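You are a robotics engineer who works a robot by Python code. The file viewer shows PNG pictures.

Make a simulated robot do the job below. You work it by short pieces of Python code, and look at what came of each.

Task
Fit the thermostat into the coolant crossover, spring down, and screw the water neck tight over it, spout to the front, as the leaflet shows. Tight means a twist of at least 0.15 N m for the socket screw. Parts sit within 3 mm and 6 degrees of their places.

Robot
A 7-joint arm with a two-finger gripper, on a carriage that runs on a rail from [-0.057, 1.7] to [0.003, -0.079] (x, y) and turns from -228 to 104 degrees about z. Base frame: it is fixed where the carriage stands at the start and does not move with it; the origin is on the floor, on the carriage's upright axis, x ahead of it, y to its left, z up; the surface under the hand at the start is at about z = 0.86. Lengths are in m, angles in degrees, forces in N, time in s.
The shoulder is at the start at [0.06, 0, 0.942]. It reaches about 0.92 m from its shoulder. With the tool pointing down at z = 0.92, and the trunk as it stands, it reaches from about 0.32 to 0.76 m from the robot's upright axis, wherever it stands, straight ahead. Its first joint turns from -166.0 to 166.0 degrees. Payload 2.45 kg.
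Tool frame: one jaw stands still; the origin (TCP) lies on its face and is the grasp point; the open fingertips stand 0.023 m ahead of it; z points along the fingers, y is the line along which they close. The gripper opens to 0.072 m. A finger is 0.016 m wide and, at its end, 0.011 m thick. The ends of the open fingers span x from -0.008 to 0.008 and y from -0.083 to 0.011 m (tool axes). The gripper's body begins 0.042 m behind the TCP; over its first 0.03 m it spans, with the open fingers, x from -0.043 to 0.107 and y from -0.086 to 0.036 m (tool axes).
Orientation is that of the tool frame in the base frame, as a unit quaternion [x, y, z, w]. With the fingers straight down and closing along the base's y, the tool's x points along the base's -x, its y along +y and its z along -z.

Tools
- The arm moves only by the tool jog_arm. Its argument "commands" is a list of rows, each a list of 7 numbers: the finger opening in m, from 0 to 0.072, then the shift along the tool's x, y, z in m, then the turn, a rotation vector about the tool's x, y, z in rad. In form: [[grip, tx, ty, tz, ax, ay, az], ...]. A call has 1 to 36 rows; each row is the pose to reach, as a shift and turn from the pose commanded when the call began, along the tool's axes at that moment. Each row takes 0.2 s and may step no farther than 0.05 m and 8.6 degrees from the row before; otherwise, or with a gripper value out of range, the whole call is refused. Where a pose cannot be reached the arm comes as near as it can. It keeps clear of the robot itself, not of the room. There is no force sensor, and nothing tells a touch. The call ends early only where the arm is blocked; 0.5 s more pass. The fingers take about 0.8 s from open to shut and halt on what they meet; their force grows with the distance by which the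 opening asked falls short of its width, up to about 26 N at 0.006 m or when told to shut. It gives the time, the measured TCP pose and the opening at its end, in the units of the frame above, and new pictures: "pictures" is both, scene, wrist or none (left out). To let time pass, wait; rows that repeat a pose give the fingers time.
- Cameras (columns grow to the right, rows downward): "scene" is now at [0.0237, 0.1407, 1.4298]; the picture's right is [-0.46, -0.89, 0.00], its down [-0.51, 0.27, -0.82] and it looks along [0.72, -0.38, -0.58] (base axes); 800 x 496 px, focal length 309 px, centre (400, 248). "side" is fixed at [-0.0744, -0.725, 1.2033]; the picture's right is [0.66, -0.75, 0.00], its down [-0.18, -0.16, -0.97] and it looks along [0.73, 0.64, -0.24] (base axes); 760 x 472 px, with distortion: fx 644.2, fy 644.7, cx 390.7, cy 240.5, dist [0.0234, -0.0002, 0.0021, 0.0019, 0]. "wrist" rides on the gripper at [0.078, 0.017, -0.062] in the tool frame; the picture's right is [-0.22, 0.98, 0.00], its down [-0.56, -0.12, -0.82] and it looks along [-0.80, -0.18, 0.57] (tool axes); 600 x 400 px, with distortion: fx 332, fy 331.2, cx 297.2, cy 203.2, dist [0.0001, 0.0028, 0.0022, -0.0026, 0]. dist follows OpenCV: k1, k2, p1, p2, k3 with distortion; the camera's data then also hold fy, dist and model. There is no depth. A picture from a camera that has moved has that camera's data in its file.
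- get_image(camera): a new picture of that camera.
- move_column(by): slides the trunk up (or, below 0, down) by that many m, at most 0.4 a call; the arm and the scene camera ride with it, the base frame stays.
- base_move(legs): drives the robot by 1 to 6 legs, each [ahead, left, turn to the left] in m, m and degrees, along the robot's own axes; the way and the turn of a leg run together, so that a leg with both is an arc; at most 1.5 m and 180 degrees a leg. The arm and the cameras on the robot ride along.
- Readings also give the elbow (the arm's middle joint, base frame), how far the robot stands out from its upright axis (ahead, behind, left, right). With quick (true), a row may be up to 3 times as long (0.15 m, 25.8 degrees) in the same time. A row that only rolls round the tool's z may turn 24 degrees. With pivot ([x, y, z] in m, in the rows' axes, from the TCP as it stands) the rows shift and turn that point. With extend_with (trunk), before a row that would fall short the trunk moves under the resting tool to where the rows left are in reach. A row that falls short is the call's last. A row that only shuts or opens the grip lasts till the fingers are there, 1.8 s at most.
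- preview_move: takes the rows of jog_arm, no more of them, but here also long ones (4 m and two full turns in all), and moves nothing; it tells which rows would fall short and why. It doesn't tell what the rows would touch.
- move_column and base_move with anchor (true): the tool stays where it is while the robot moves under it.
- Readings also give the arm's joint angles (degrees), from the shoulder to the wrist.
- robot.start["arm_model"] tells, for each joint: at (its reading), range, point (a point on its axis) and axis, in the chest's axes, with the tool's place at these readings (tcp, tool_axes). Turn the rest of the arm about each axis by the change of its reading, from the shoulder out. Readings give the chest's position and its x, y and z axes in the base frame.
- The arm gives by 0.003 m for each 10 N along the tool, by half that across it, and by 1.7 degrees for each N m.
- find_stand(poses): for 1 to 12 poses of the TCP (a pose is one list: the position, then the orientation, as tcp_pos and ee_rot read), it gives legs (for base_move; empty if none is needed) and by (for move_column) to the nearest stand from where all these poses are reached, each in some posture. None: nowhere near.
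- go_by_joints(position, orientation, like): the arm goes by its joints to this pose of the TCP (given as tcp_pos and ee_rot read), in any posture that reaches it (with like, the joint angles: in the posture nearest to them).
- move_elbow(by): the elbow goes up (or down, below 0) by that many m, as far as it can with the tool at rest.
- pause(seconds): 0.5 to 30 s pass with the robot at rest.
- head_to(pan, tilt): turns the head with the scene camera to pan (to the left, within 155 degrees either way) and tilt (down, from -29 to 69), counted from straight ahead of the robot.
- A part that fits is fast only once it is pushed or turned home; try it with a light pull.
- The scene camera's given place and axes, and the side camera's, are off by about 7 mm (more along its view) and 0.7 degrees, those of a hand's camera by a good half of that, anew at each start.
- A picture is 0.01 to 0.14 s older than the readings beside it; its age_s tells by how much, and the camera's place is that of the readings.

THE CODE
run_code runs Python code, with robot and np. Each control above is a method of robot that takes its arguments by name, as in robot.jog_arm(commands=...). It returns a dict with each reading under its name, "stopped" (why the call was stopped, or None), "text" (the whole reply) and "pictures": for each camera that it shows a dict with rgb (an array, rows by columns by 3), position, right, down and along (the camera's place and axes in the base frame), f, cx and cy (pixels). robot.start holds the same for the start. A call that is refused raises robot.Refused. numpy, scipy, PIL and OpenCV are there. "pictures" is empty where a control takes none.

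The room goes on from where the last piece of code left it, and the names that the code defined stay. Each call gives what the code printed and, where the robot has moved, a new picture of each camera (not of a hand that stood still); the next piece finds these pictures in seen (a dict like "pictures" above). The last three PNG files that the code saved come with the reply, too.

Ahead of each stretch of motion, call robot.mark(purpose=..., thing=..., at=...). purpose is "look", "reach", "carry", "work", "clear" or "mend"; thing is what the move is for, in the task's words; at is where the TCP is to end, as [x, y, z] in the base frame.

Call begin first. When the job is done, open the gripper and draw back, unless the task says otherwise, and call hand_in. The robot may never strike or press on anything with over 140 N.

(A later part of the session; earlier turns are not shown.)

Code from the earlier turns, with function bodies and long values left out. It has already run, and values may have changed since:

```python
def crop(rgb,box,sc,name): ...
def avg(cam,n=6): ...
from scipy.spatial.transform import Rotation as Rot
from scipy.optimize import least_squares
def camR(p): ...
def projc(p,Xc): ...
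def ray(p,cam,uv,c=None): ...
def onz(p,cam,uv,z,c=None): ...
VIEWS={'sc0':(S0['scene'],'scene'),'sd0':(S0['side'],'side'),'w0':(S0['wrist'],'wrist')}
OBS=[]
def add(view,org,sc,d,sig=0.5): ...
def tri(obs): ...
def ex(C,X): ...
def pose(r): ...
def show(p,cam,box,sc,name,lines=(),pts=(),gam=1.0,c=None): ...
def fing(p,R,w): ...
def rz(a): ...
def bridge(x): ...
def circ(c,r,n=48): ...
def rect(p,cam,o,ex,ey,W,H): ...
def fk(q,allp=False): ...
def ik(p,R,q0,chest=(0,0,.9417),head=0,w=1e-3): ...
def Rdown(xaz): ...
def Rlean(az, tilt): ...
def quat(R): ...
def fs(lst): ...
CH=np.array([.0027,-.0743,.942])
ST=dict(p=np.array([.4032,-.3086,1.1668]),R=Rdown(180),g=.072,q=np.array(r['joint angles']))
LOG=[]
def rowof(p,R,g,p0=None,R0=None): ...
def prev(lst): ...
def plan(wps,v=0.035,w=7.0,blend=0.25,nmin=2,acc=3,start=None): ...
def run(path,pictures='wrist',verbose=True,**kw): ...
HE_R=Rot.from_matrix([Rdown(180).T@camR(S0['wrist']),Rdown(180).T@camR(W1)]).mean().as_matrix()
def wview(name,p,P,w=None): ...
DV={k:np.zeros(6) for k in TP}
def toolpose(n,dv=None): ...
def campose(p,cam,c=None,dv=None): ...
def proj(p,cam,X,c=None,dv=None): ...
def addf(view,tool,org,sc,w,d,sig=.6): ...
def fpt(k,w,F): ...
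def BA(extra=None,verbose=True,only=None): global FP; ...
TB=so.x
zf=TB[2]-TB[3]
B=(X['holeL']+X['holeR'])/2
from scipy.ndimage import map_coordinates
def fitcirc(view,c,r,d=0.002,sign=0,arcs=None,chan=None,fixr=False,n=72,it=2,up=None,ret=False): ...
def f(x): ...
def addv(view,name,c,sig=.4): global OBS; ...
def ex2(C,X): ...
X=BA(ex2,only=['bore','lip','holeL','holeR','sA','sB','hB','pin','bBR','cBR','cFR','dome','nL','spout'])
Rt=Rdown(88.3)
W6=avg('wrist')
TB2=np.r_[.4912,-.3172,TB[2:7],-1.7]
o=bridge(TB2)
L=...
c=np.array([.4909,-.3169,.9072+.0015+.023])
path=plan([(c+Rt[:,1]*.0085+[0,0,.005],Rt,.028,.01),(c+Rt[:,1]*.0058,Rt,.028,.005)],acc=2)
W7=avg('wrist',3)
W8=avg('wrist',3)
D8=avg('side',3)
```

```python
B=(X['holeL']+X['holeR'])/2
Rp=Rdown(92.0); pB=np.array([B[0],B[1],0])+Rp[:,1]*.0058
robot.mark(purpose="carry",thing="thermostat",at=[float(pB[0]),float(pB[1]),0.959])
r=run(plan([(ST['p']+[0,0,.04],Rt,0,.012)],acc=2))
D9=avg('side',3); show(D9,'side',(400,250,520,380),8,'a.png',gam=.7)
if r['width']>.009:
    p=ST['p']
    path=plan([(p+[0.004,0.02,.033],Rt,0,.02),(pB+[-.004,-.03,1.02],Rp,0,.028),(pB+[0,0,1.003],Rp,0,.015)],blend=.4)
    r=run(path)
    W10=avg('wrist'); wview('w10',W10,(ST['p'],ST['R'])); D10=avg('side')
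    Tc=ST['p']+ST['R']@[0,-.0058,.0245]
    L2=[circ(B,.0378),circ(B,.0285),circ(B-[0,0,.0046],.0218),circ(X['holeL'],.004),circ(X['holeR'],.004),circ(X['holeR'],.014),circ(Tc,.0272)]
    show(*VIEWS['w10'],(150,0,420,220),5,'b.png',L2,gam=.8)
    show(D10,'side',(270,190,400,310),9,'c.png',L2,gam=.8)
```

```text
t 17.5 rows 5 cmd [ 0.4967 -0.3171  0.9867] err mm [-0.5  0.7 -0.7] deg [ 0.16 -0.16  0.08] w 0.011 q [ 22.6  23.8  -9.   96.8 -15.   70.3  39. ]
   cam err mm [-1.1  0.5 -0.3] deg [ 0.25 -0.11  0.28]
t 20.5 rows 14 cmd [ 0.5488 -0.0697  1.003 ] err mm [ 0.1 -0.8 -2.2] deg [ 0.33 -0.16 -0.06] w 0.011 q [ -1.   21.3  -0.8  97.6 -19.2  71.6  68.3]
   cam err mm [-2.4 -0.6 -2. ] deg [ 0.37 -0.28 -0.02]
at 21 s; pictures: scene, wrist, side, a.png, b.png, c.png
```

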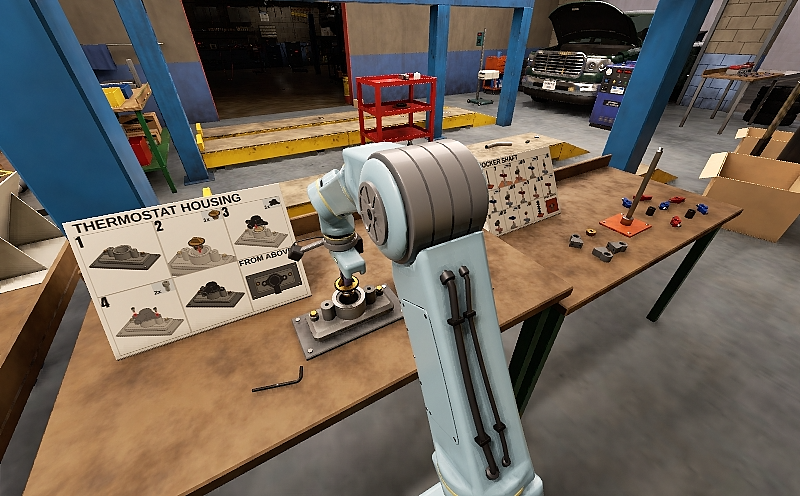

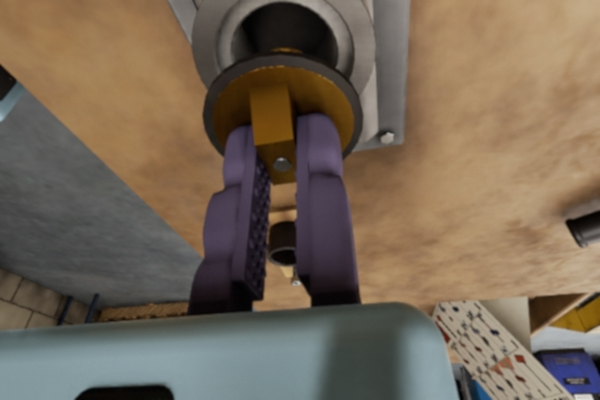

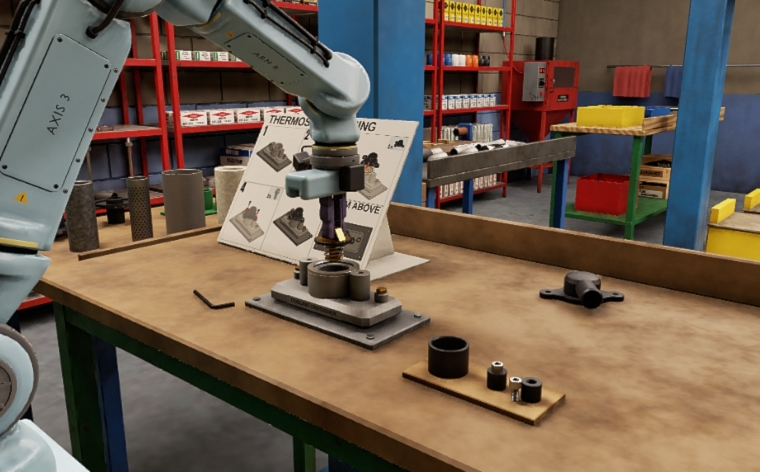

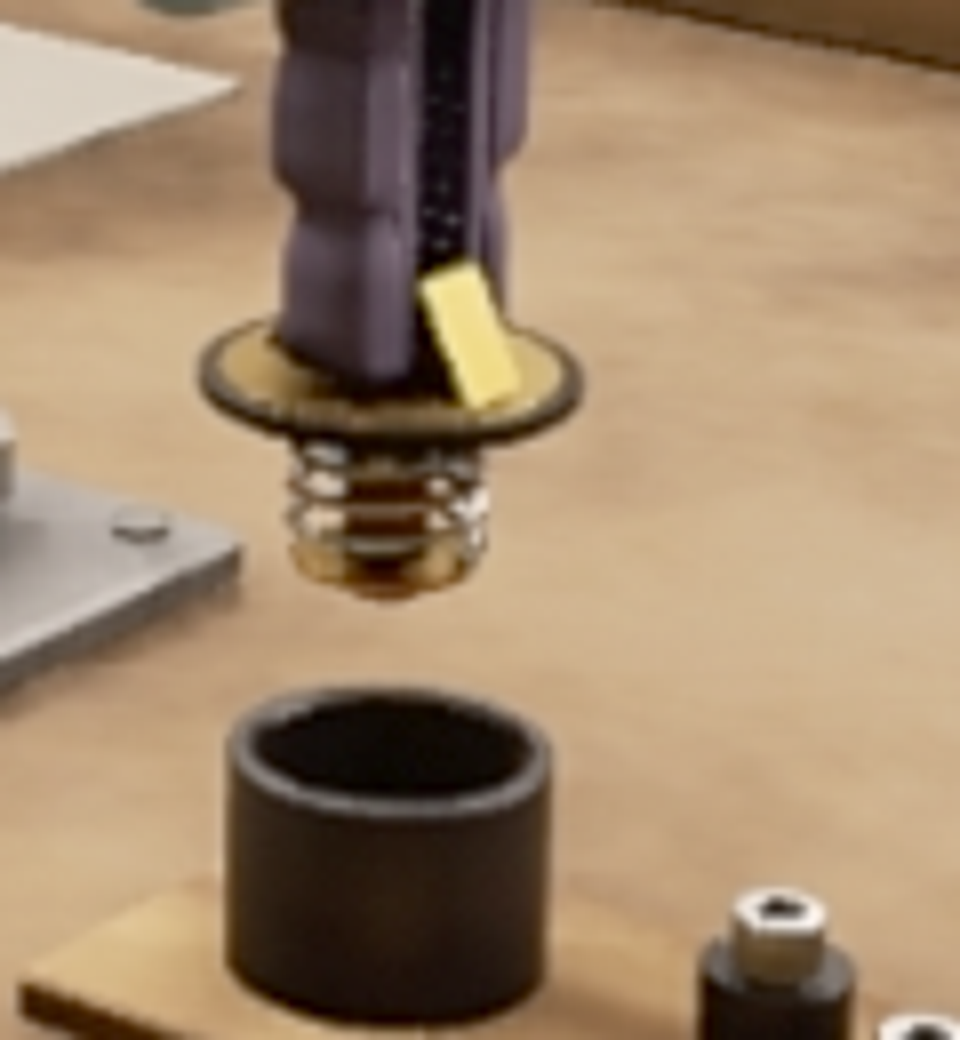

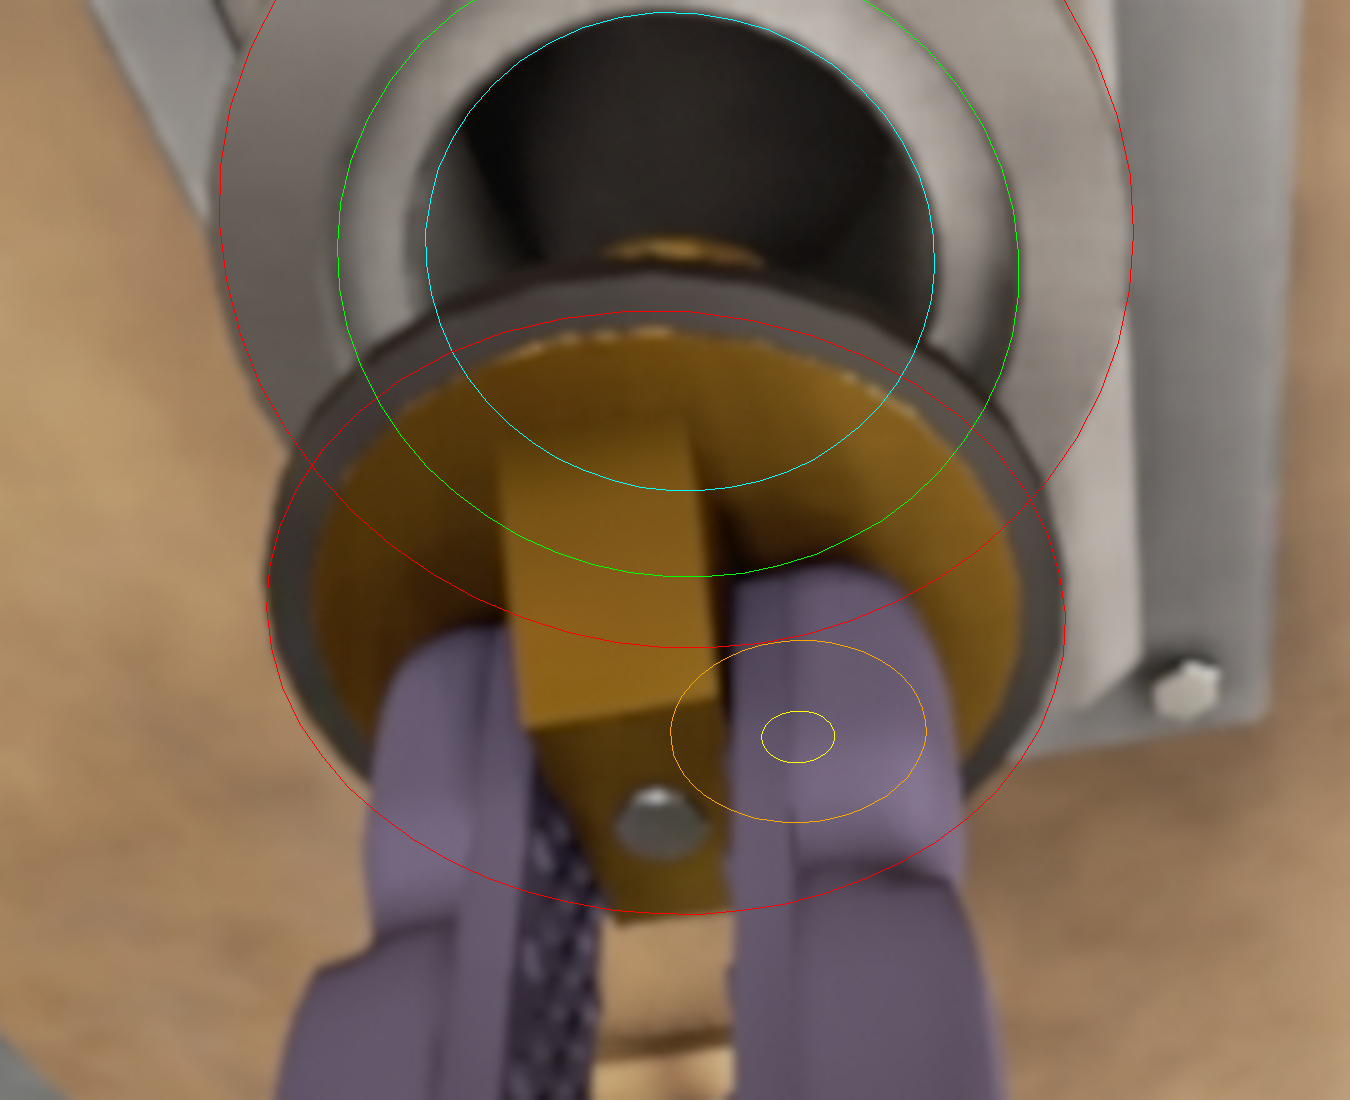

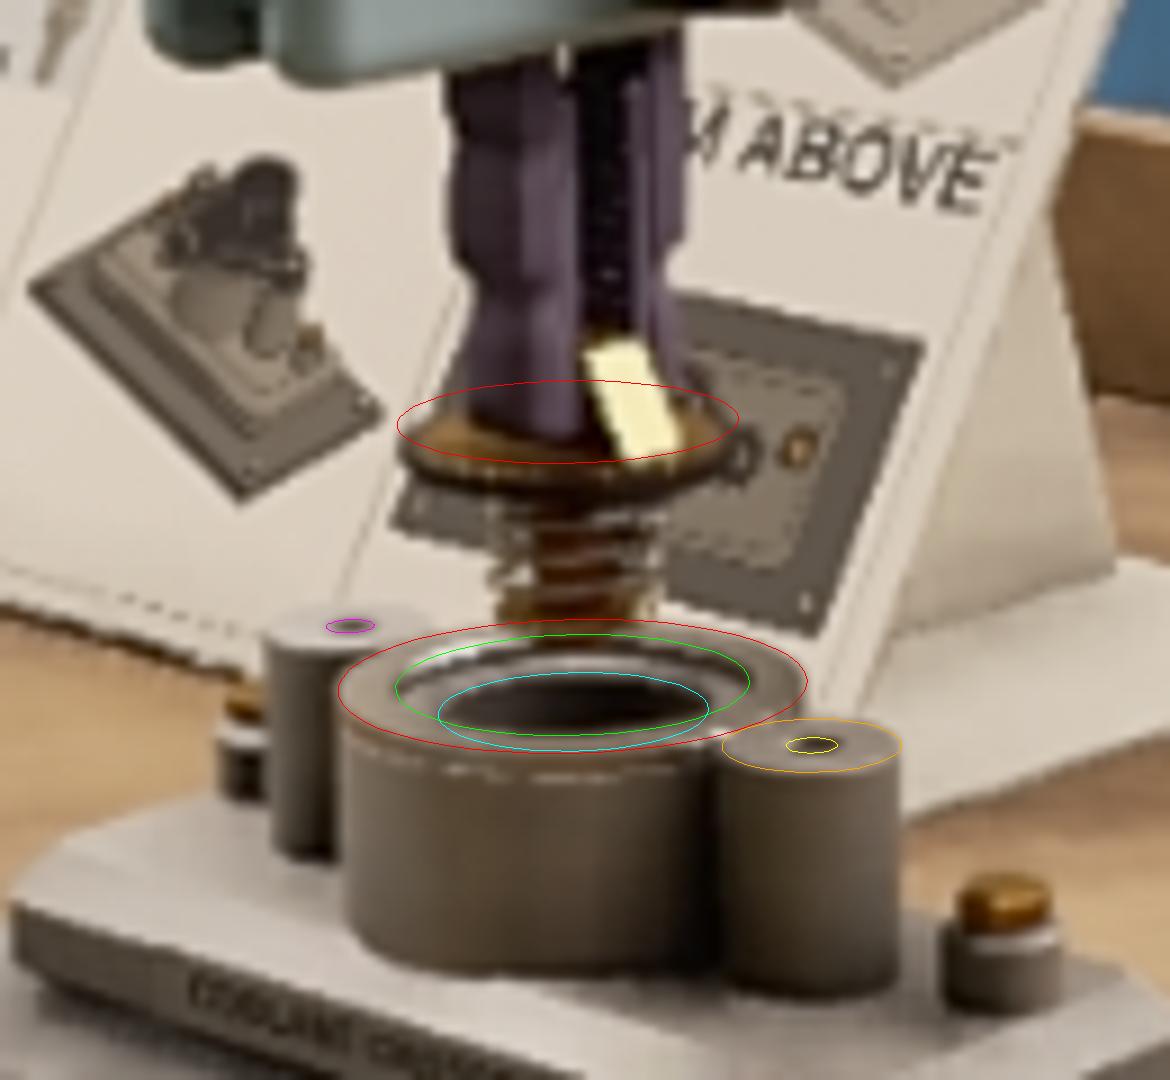

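```python
def edgepts(view,c,r,d=0.002,sign=0,arcs=None,chan=None,n=72):
    p,cam=VIEWS[view] if isinstance(view,str) else view
    img=p['rgb'].astype(float); g=img.mean(2) if chan is None else img@np.array(chan,float)
    A=np.linspace(0,360,n,endpoint=False) if arcs is None else np.concatenate([np.linspace(a,b,max(4,int(n*(b-a)/360))) for a,b in arcs])
    A=np.radians(A); out=[]; s_=np.linspace(-d,d,41)
    for u in np.c_[np.cos(A),np.sin(A),0*A]:
        uv=proj(p,cam,np.array(c)+np.outer(r+s_,u))
        if uv.min()<1 or uv[:,0].max()>g.shape[1]-1 or uv[:,1].max()>g.shape[0]-1: continue
        v=map_coordinates(g,[uv[:,1]-.5,uv[:,0]-.5],order=3,mode='nearest',prefilter=False)
        dv=np.gradient(v); dv=np.abs(dv) if sign==0 else sign*dv
        i=np.argmax(dv[1:-1])+1
        if dv[i]<=0 or i in(1,39): continue
        m=dv>0.6*dv[i]; lo=hi=i
        while lo>0 and m[lo-1]: lo-=1
        while hi<40 and m[hi+1]: hi+=1
        ww=dv[lo:hi+1]-0.6*dv[i]; out.append((uv[lo:hi+1]*ww[:,None]).sum(0)/ww.sum())
    return np.array(out)
def localize(view,circs=(),pts=(),prior=None,sig=(.0008,.002)):
    p,cam=VIEWS[view]; pr=np.zeros(6) if prior is None else np.array(prior)
    DV[view]=pr.copy()
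    for it in range(2):
        E=[(c,r,edgepts(view,c,r,**kw)) for c,r,kw in circs]
        def f(x):
            DV[view]=x; res=[]
            for c,r,e in E:
                P_=onz(p,cam,e,c[2]); res+=list((np.linalg.norm(P_[:,:2]-c[:2],axis=1)-r)/.00015*np.sqrt(8/len(e)))
            for Xp,uv in pts: res+=list((proj(p,cam,Xp)[0]-uv)/.5)
            return np.r_[res,(x-pr)/np.repeat(sig,3)]
        so=least_squares(f,DV[view],x_scale=.001,loss='soft_l1'); DV[view]=so.x
    sd=np.sqrt(np.diag(np.linalg.inv(so.jac.T@so.jac)))
    print(view,'dev mm',np.round(so.x[:3]*1e3,2),'deg',np.round(np.degrees(so.x[3:]),2),'sd',np.round(sd[:3]*1e3,2),'cost',round(so.cost,1))
    return so.x
LIP=np.r_[B[:2],X['lip'][2]]
print('w5 radii',fitcirc('w5',LIP,.0218,sign=1),fitcirc('w5',B,.0378))
d=localize('w10',[(LIP,.0217,dict(sign=1,arcs=[(-10,200)])),(B,.0376,dict(arcs=[(165,235),(-45,15)]))],[(X['bBR'],np.array([150+1187/5,690/5])),(X['cBR'],np.array([150+1268/5,718/5]))],prior=[0,-.0007,-.002,.004,-.003,0])
tp,tR=toolpose('w10'); Tc=tp+tR@[0,-.0058,.026]
for z in [.025,.026,.027]:
    cc,rr,rms,n=fitcirc('w10',tp+tR@[0,-.0058,z],.0242,sign=-1,chan=[1,0,-1],arcs=[(-25,205)]); print(z,tR.T@(cc-tp),rr,rms)
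print('ref w2',fitcirc('w2',[.4908,-.3169,zf],.0242,sign=-1,chan=[1,0,-1],arcs=[(-25,250)]),'w6',fitcirc('w6',[.4912,-.3169,zf],.0242,sign=-1,chan=[1,0,-1],arcs=[(-25,205)]))
for l in LOG: 
    a,b=fk(l['q']); print(np.round((a+CH-l['cmd'][0])*1e3,1),np.round((l['read'][0]-l['cmd'][0])*1e3,1),np.round(np.degrees(Rot.from_matrix(b@l['cmd'][1].T).as_rotvec()),2))
L2=[circ(B,.0378),circ(B,.0285),circ(LIP,.0218),circ(Tc,.0272),circ(Tc,.0242)]
show(*VIEWS['w10'],(150,0,420,220),5,'b.png',L2,gam=.8)
show(D10,'side',(270,190,400,310),9,'c.png',L2,gam=.8)
```

```text
w5 radii (array([ 0.5431, -0.0697,  0.9301]), np.float64(0.02195577395617476), np.float64(0.172), 57) (array([ 0.5429, -0.0702,  0.9347]), np.float64(0.037799236898655296), np.float64(0.068), 43)
w10 dev mm [ 0.06 -2.01 -2.4 ] deg [ 0.2  -0.05  0.02] sd [0.22 0.21 0.24] cost 68.2
0.025 [ 0.0016 -0.0055  0.025 ] 0.024054936112891712 0.053
0.026 [ 0.0007 -0.0057  0.026 ] 0.02433199288326526 0.052
0.027 [-0.0002 -0.006   0.027 ] 0.024609202036375406 0.052
ref w2 (array([ 0.4909, -0.3164,  0.9072]), np.float64(0.024238758139609812), np.float64(0.038), 55) w6 (array([ 0.4915, -0.3163,  0.9072]), np.float64(0.023949852877371416), np.float64(0.042), 46)
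[ 0.1  0.1 -0.8] [-0.1 -0.4 -0.1] [0.14 0.14 0.09]
[ 0.4  1.1 -0.1] [0.4 0.1 0.9] [0.14 0.04 0.34]
[ 0.4  1.1 -0.1] [0.4 0.  0.8] [0.14 0.04 0.24]
[0.1 0.1 0.4] [-0.2  0.2  1.3] [-0.15  0.04  0.12]
[-0.   0.3 -0.3] [-0.3  0.4 -0.5] [0.25 0.09 0.18]
[-0.4 -1.2  0.5] [ 0.7 -2.1  1.1] [0.25 0.01 0.13]
[-0.4 -1.2  0. ] [ 0.2 -0.8  0.2] [ 0.23 -0.06  0.16]
[-0.3  0.1 -0.5] [-0.7 -0.3 -0.5] [ 0.21 -0.07  0.21]
[-0.5  1.3 -0.6] [-0.5  0.7 -0.7] [ 0.19 -0.04  0.23]
[ 0.  -0.3 -1.4] [ 0.1 -0.8 -2.2] [ 0.27 -0.24 -0.19]
at 21 s; pictures: b.png, c.png
```

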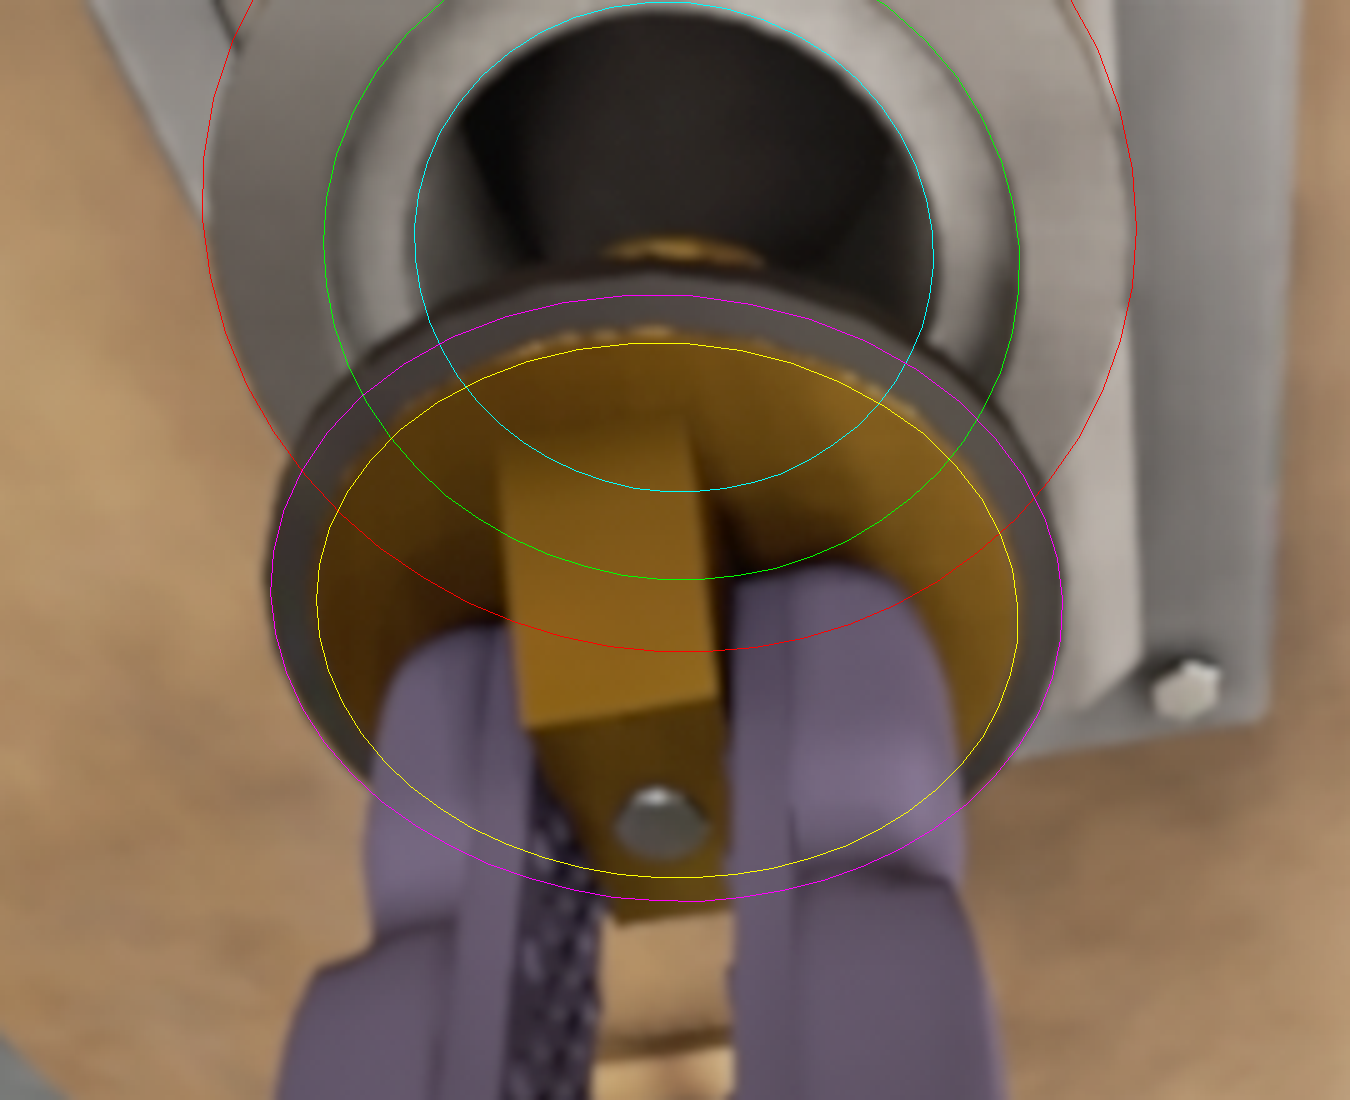

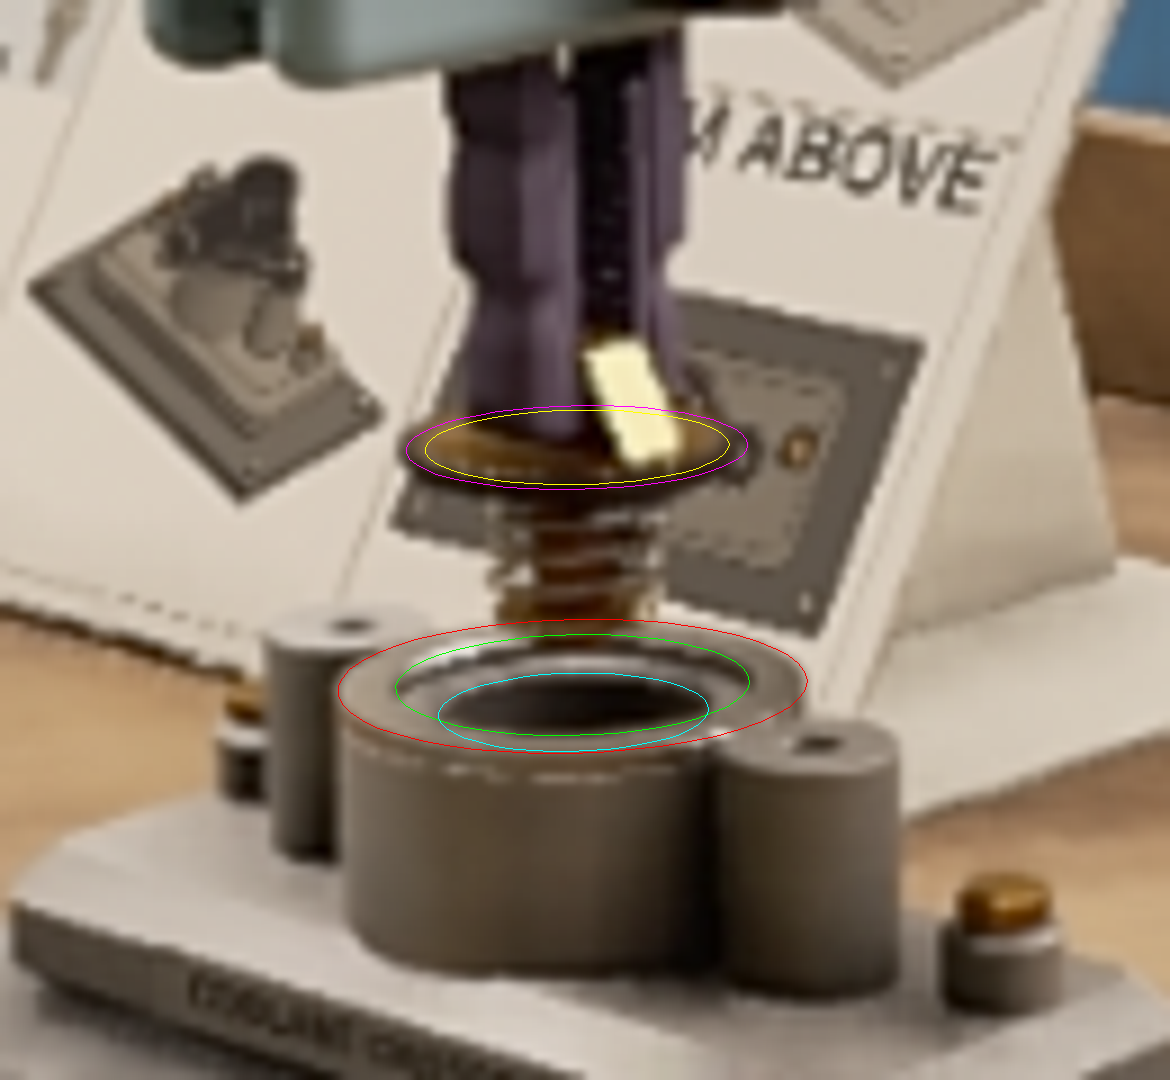

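```python
def est():
    l=LOG[-1]; p,R=l['cmd']; a,b=fk(l['q'])
    es=[l['read'][0]-p,a+CH-p]
    rs=[Rot.from_matrix(l['read'][1]@R.T).as_rotvec(),Rot.from_matrix(b@R.T).as_rotvec()]
    if l['cam'] is not None:
        Rc=l['cam'][1]@HE_R.T; es.append(l['cam'][0]-Rc@HEr-p); rs.append(Rot.from_matrix(Rc@R.T).as_rotvec())
    return np.r_[np.mean(es,0),np.mean(rs,0)]
HEr=np.mean([(l['cam'][1]@HE_R.T).T@(l['cam'][0]-(l['read'][0]+fk(l['q'])[0]+CH)/2) for l in LOG],0); print(HEr)
def snap(name,n=4):
    p=avg('wrist',n); e=est()
    wview(name,p,(ST['p']+e[:3],Rot.from_rotvec(e[3:]).as_matrix()@ST['R'])); print(name,'est dev',np.round(e[:3]*1e3,1),np.round(np.degrees(e[3:]),2))
    return p
r=run(plan([(pB+[0,.0003,.968],Rp,0,.01)],acc=3))
W11=snap('w11'); D11=avg('side')
tp,tR=toolpose('w11'); Tc=tp+tR@[.0005,-.0056,.0256]; print(Tc,B)
L2=[circ(B,.0378),circ(B,.0285),circ(Tc,.0272),circ(X['holeL'],.014),circ(X['holeL'],.004)]
show(*VIEWS['w11'],(150,0,420,220),5,'b.png',L2,gam=.8)
show(D11,'side',(280,230,390,300),12,'c.png',L2,gam=.8)
```

```text
[ 0.0779  0.0159 -0.0621]
t 22.1 rows 6 cmd [ 0.5488 -0.0694  0.968 ] err mm [ 2.   0.9 -0.6] deg [-0.24  0.08 -0.06] w 0.011 q [ -1.5  23.5  -1.  100.7 -17.5  65.5  70.7]
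   cam err mm [-0.  0. -1.] deg [-0.16  0.01 -0.09]
w11 est dev [ 1.2  0.7 -0.8] [-0.17  0.05 -0.1 ]
[ 0.5443 -0.0685  0.9416] [ 0.543  -0.0699  0.9347]
at 22 s; pictures: scene, wrist, side, b.png, c.png
```

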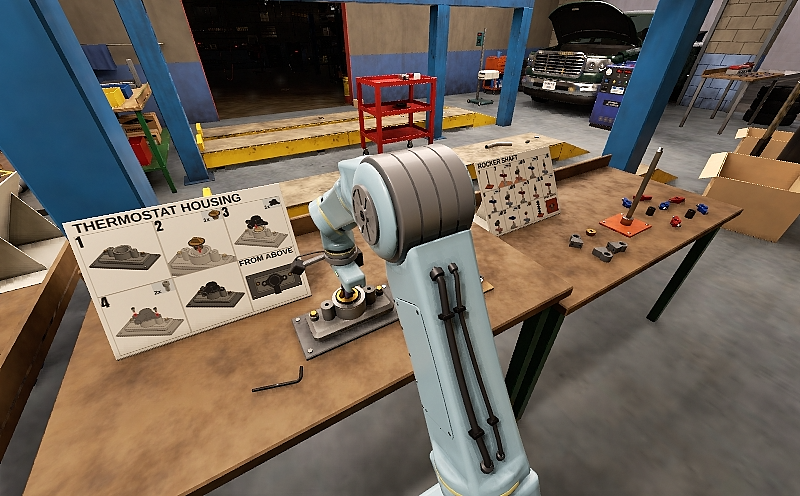

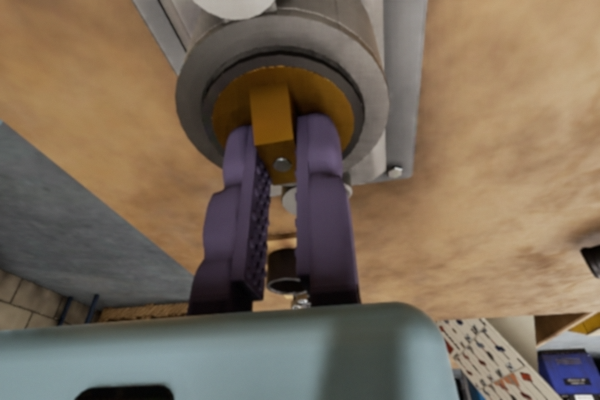

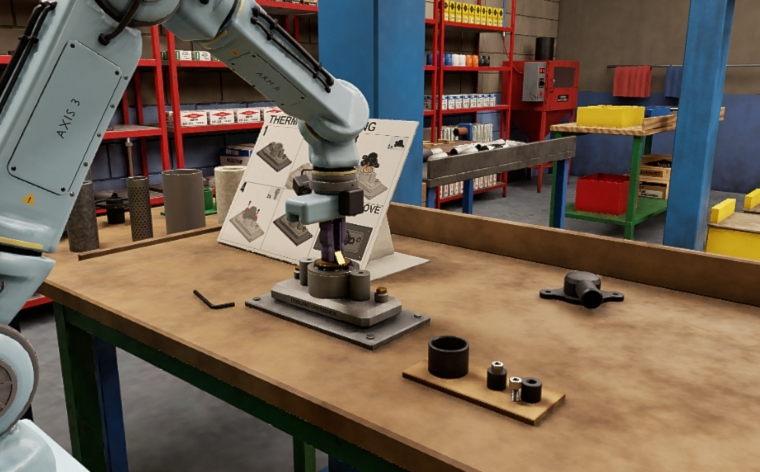

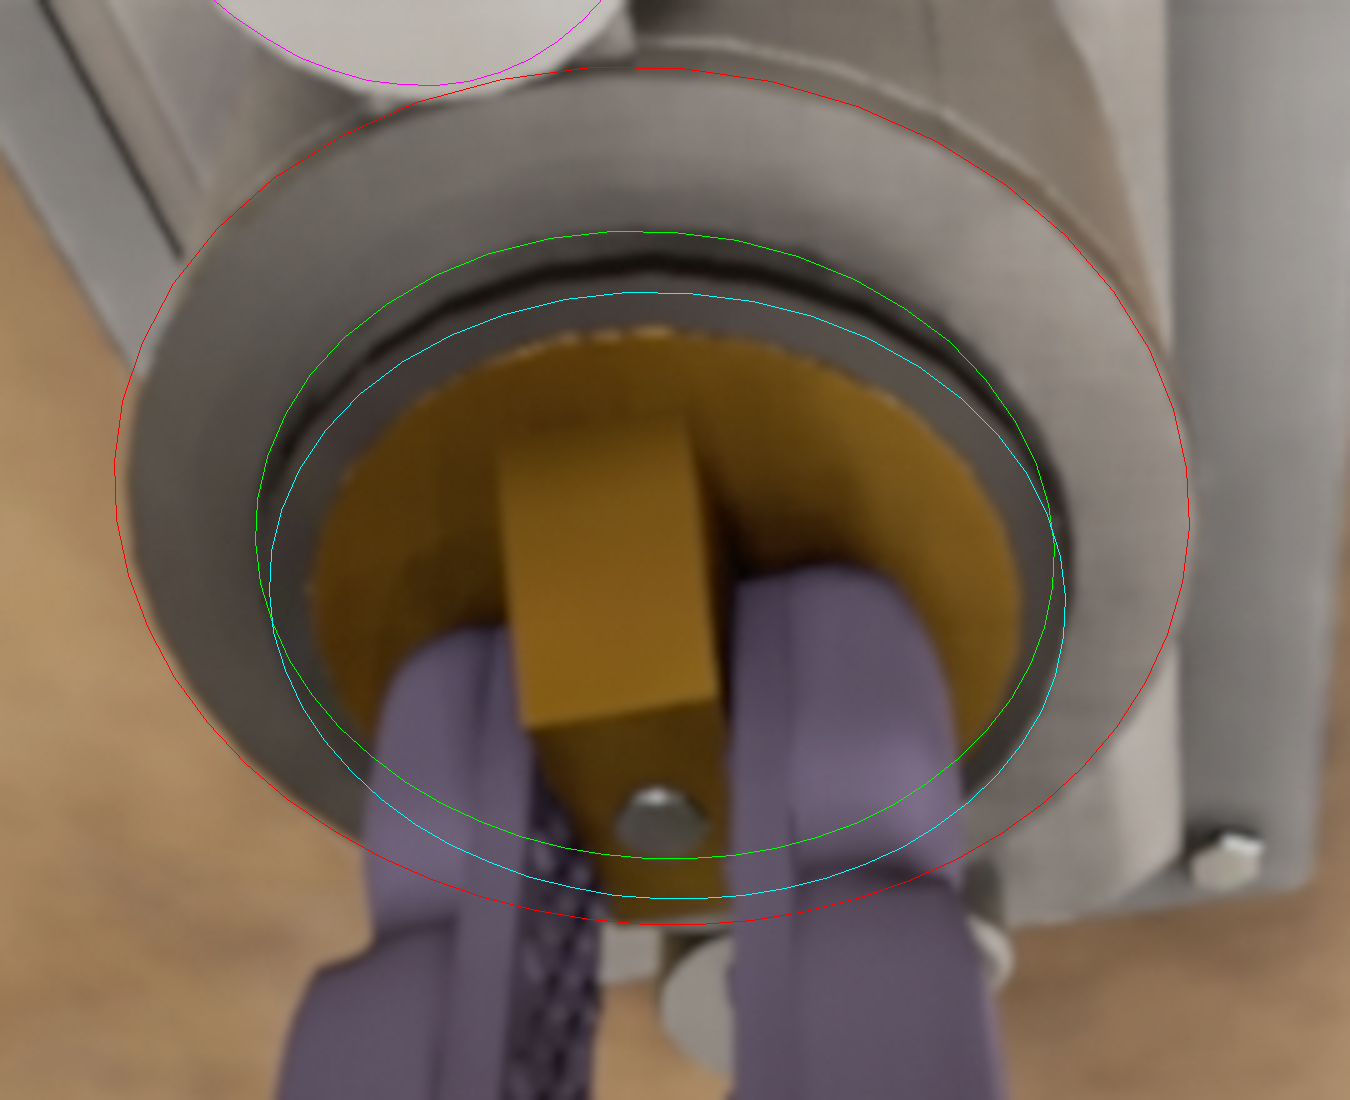

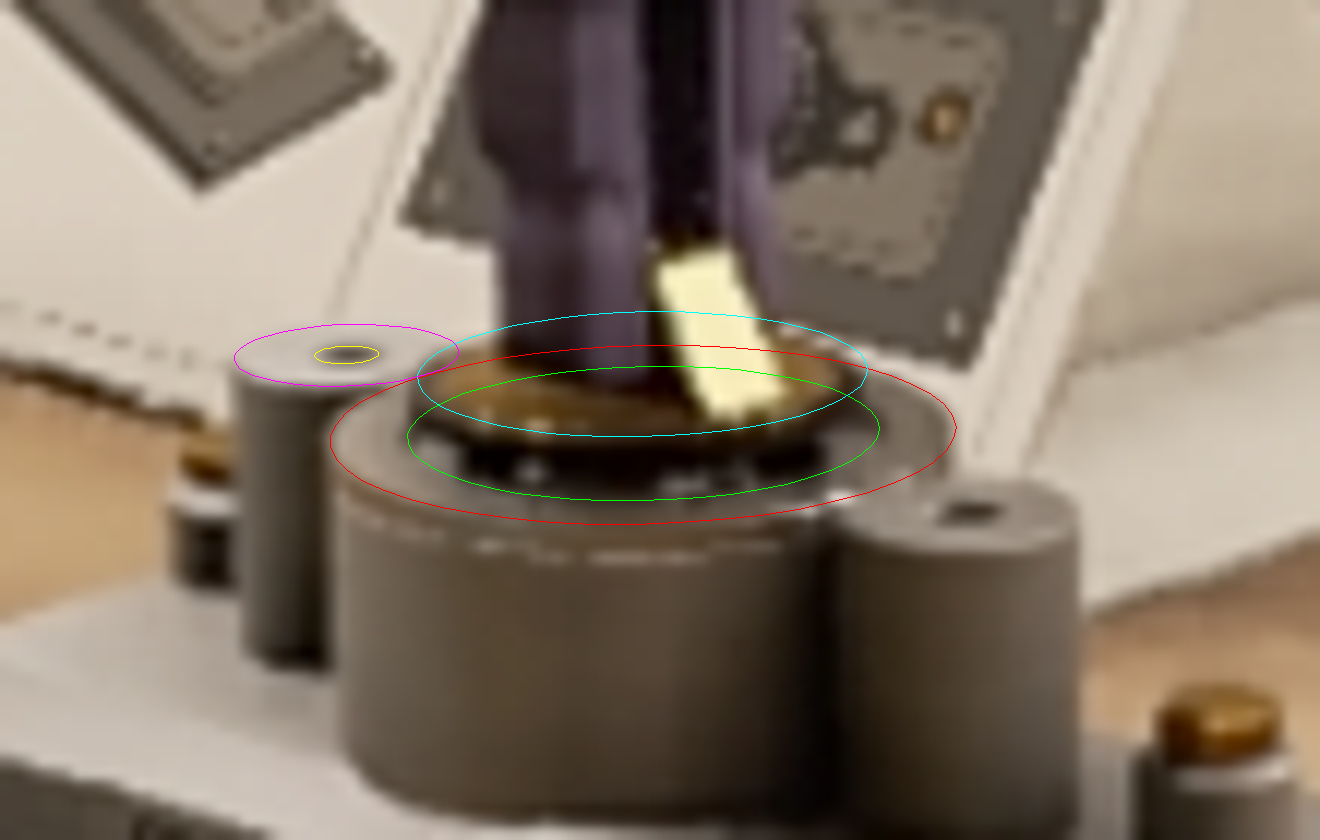

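```python
def relcheck(v):
    tp,tR=toolpose(v)
    for z in [-.001,0,.001]:
        print('bore',z,fitcirc(v,B+[0,0,z],.0378,d=.0015,arcs=[(-30,55),(125,215)]))
    for z in [.025,.026,.027]:
        print('brass',z,fitcirc(v,tp+tR@[0,-.0058,z],.0242,sign=-1,chan=[1,0,-1],arcs=[(-25,205)]))
relcheck('w11')
for z in [-.001,0,.001]: print('w5',fitcirc('w5',B+[0,0,z],.0378,d=.0015,arcs=[(-60,20),(165,245)]))
for z in [-.001,0,.001]: print(z,[fitcirc(v,[.4909,-.3169,zf+z],.0242,sign=-1,chan=[1,0,-1],arcs=a) for v,a in [('w0',None),('w1',None),('w2',[(-25,250)]),('w3',[(0,200)])]])
```

```text
bore -0.001 (array([ 0.5433, -0.0713,  0.9337]), np.float64(0.03810519151009986), np.float64(0.059), 34)
bore 0 (array([ 0.5435, -0.0704,  0.9347]), np.float64(0.03770320162168557), np.float64(0.058), 34)
bore 0.001 (array([ 0.5437, -0.0696,  0.9357]), np.float64(0.037301082045296814), np.float64(0.053), 34)
brass 0.025 (array([ 0.5444, -0.0674,  0.9422]), np.float64(0.024066713402740116), np.float64(0.062), 45)
brass 0.026 (array([ 0.5442, -0.0682,  0.9412]), np.float64(0.024344614006378478), np.float64(0.062), 45)
brass 0.027 (array([ 0.544 , -0.0691,  0.9402]), np.float64(0.02462362190459387), np.float64(0.063), 45)
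w5 (array([ 0.5427, -0.0708,  0.9337]), np.float64(0.03804432535001032), np.float64(0.105), 31)
w5 (array([ 0.5429, -0.0703,  0.9347]), np.float64(0.03776426008431994), np.float64(0.109), 31)
w5 (array([ 0.5429, -0.0699,  0.9357]), np.float64(0.037363425480425386), np.float64(0.103), 30)
-0.001 [(array([ 0.4909, -0.3168,  0.9062]), np.float64(0.02456822927583058), np.float64(0.099), 72), (array([ 0.4909, -0.3168,  0.9062]), np.float64(0.024527115685909363), np.float64(0.053), 72), (array([ 0.491 , -0.3171,  0.9062]), np.float64(0.024434459399513178), np.float64(0.039), 55), (array([ 0.4912, -0.3172,  0.9062]), np.float64(0.024272924196649146), np.float64(0.067), 40)]
0 [(array([ 0.4904, -0.3165,  0.9072]), np.float64(0.024491961444859177), np.float64(0.098), 72), (array([ 0.4904, -0.3168,  0.9072]), np.float64(0.02445096805300738), np.float64(0.053), 72), (array([ 0.4909, -0.3164,  0.9072]), np.float64(0.024238759481181062), np.float64(0.038), 55), (array([ 0.4911, -0.3163,  0.9072]), np.float64(0.023999124181536005), np.float64(0.066), 40)]
0.001 [(array([ 0.4899, -0.3162,  0.9082]), np.float64(0.024415345769314485), np.float64(0.1), 72), (array([ 0.4899, -0.3167,  0.9082]), np.float64(0.02437474469598247), np.float64(0.054), 72), (array([ 0.4909, -0.3157,  0.9082]), np.float64(0.02404293858676538), np.float64(0.038), 55), (array([ 0.491 , -0.3153,  0.9082]), np.float64(0.023724932010047706), np.float64(0.066), 40)]
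at 22 s; pictures: none, as the robot has not moved
```

```python
p=ST['p']+[-.0006,-.0018,0]
r=run([(p+[0,0,-.0003],Rp,0),(p+[0,0,-.0015],Rp,0),(p+[0,0,-.004],Rp,0),(p+[0,0,-.006],Rp,0),(p+[0,0,-.0072],Rp,0)])
W12=snap('w12'); D12=avg('side'); relcheck('w12')
show(*VIEWS['w12'],(150,0,420,220),5,'b.png',gam=.8)
show(D12,'side',(280,230,390,300),12,'c.png',gam=.8)
```

```text
t 23.2 rows 5 cmd [ 0.5482 -0.0712  0.9608] err mm [-0.3 -1.5 -0.4] deg [-0.08 -0.08 -0.06] w 0.011 q [ -1.2  23.7  -1.1 101.5 -17.   64.2  70.7]
   cam err mm [-2.8 -0.3 -0.7] deg [-0.1  -0.02 -0.03]
w12 est dev [-0.7 -0.7 -0.2] [-0.09 -0.04 -0.08]
bore -0.001 (array([ 0.5422, -0.0705,  0.9337]), np.float64(0.037726733271992434), np.float64(0.103), 35)
bore 0 (array([ 0.5425, -0.0696,  0.9347]), np.float64(0.03730012600633643), np.float64(0.103), 35)
bore 0.001 (array([ 0.5427, -0.0687,  0.9357]), np.float64(0.03687258138254605), np.float64(0.1), 35)
brass 0.025 (array([ 0.542 , -0.0705,  0.9356]), np.float64(0.02406010809420597), np.float64(0.056), 45)
brass 0.026 (array([ 0.5418, -0.0714,  0.9346]), np.float64(0.0243377489504186), np.float64(0.058), 45)
brass 0.027 (array([ 0.5416, -0.0722,  0.9336]), np.float64(0.02461604949465392), np.float64(0.057), 45)
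at 23 s; pictures: scene, wrist, side, b.png, c.png
```

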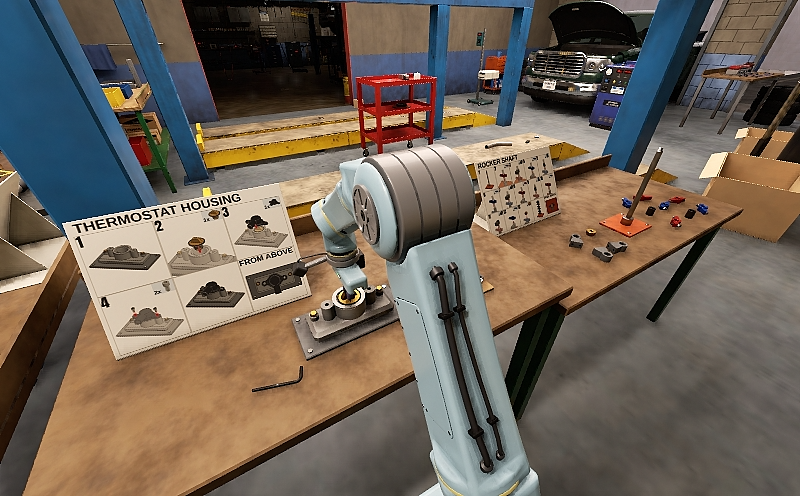

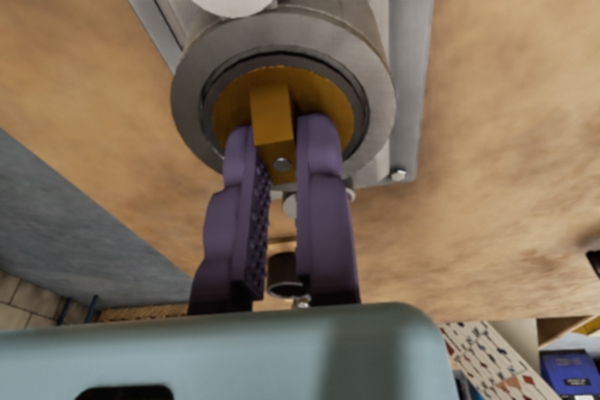

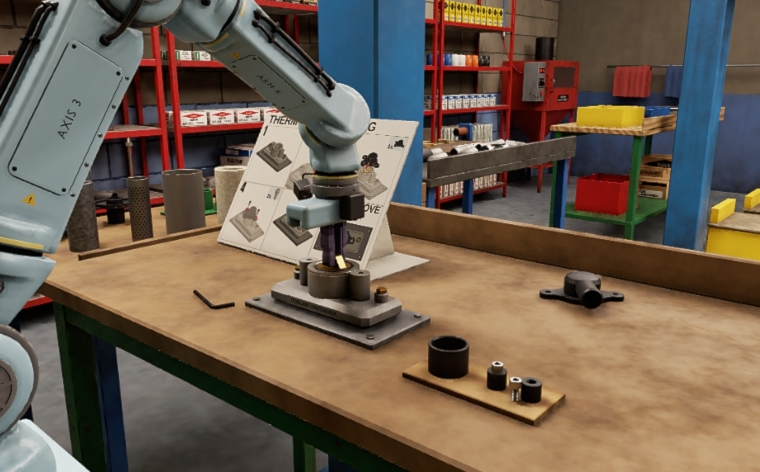

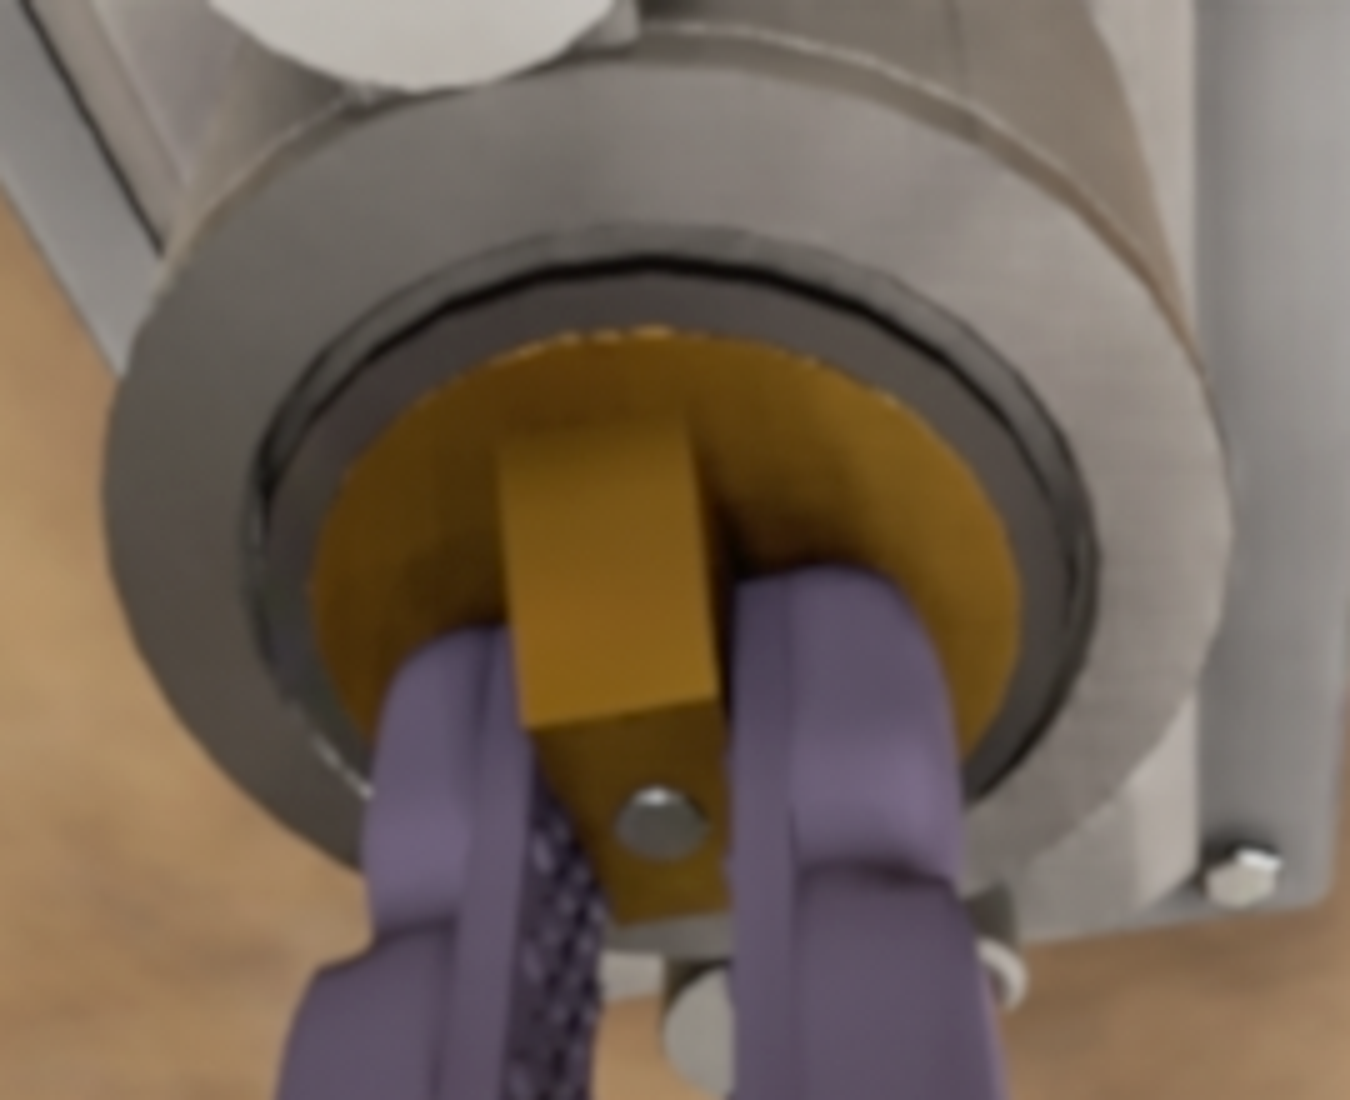

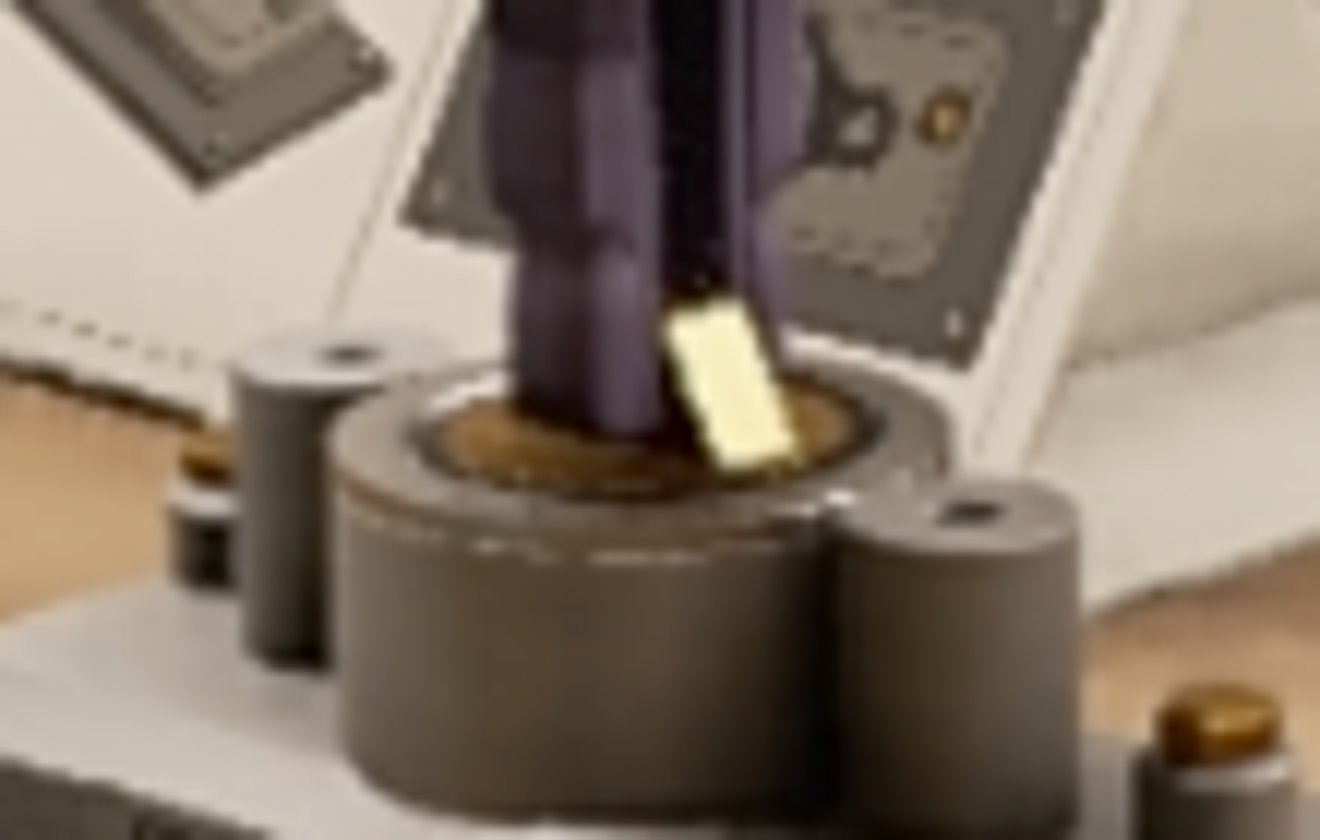

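```python
p=ST['p']+[.0002,.0004,0]
r=run([(p+[0,0,-.0012],Rp,0),(p+[0,0,-.0025],Rp,0)])
W13=snap('w13'); D13=avg('side'); relcheck('w13')
show(*VIEWS['w13'],(150,0,420,220),5,'b.png',gam=.8)
show(D13,'side',(280,230,390,300),12,'c.png',gam=.8)
```

```text
t 23.8 rows 2 cmd [ 0.5484 -0.0708  0.9583] err mm [-0.1 -1.4  2.1] deg [ 0.    0.   -0.06] w 0.011 q [ -1.2  23.8  -1.  101.4 -16.9  64.2  70.6]
   cam err mm [-0.2 -1.3  3.8] deg [ 0.02  0.03 -0.02]
w13 est dev [ 0.4 -0.7  2.8] [ 0.01  0.01 -0.04]
bore -0.001 (array([ 0.5429, -0.0716,  0.9337]), np.float64(0.03818820790973728), np.float64(0.074), 34)
bore 0 (array([ 0.5431, -0.0707,  0.9347]), np.float64(0.03775919556327783), np.float64(0.083), 34)
bore 0.001 (array([ 0.5433, -0.0698,  0.9357]), np.float64(0.03733069930798107), np.float64(0.076), 34)
brass 0.025 (array([ 0.5432, -0.0702,  0.9361]), np.float64(0.02408751458092093), np.float64(0.059), 44)
brass 0.026 (array([ 0.543 , -0.071 ,  0.9351]), np.float64(0.024366553993789203), np.float64(0.06), 44)
brass 0.027 (array([ 0.5428, -0.0719,  0.9341]), np.float64(0.02464470950716693), np.float64(0.06), 44)
at 24 s; pictures: scene, wrist, side, b.png, c.png
```

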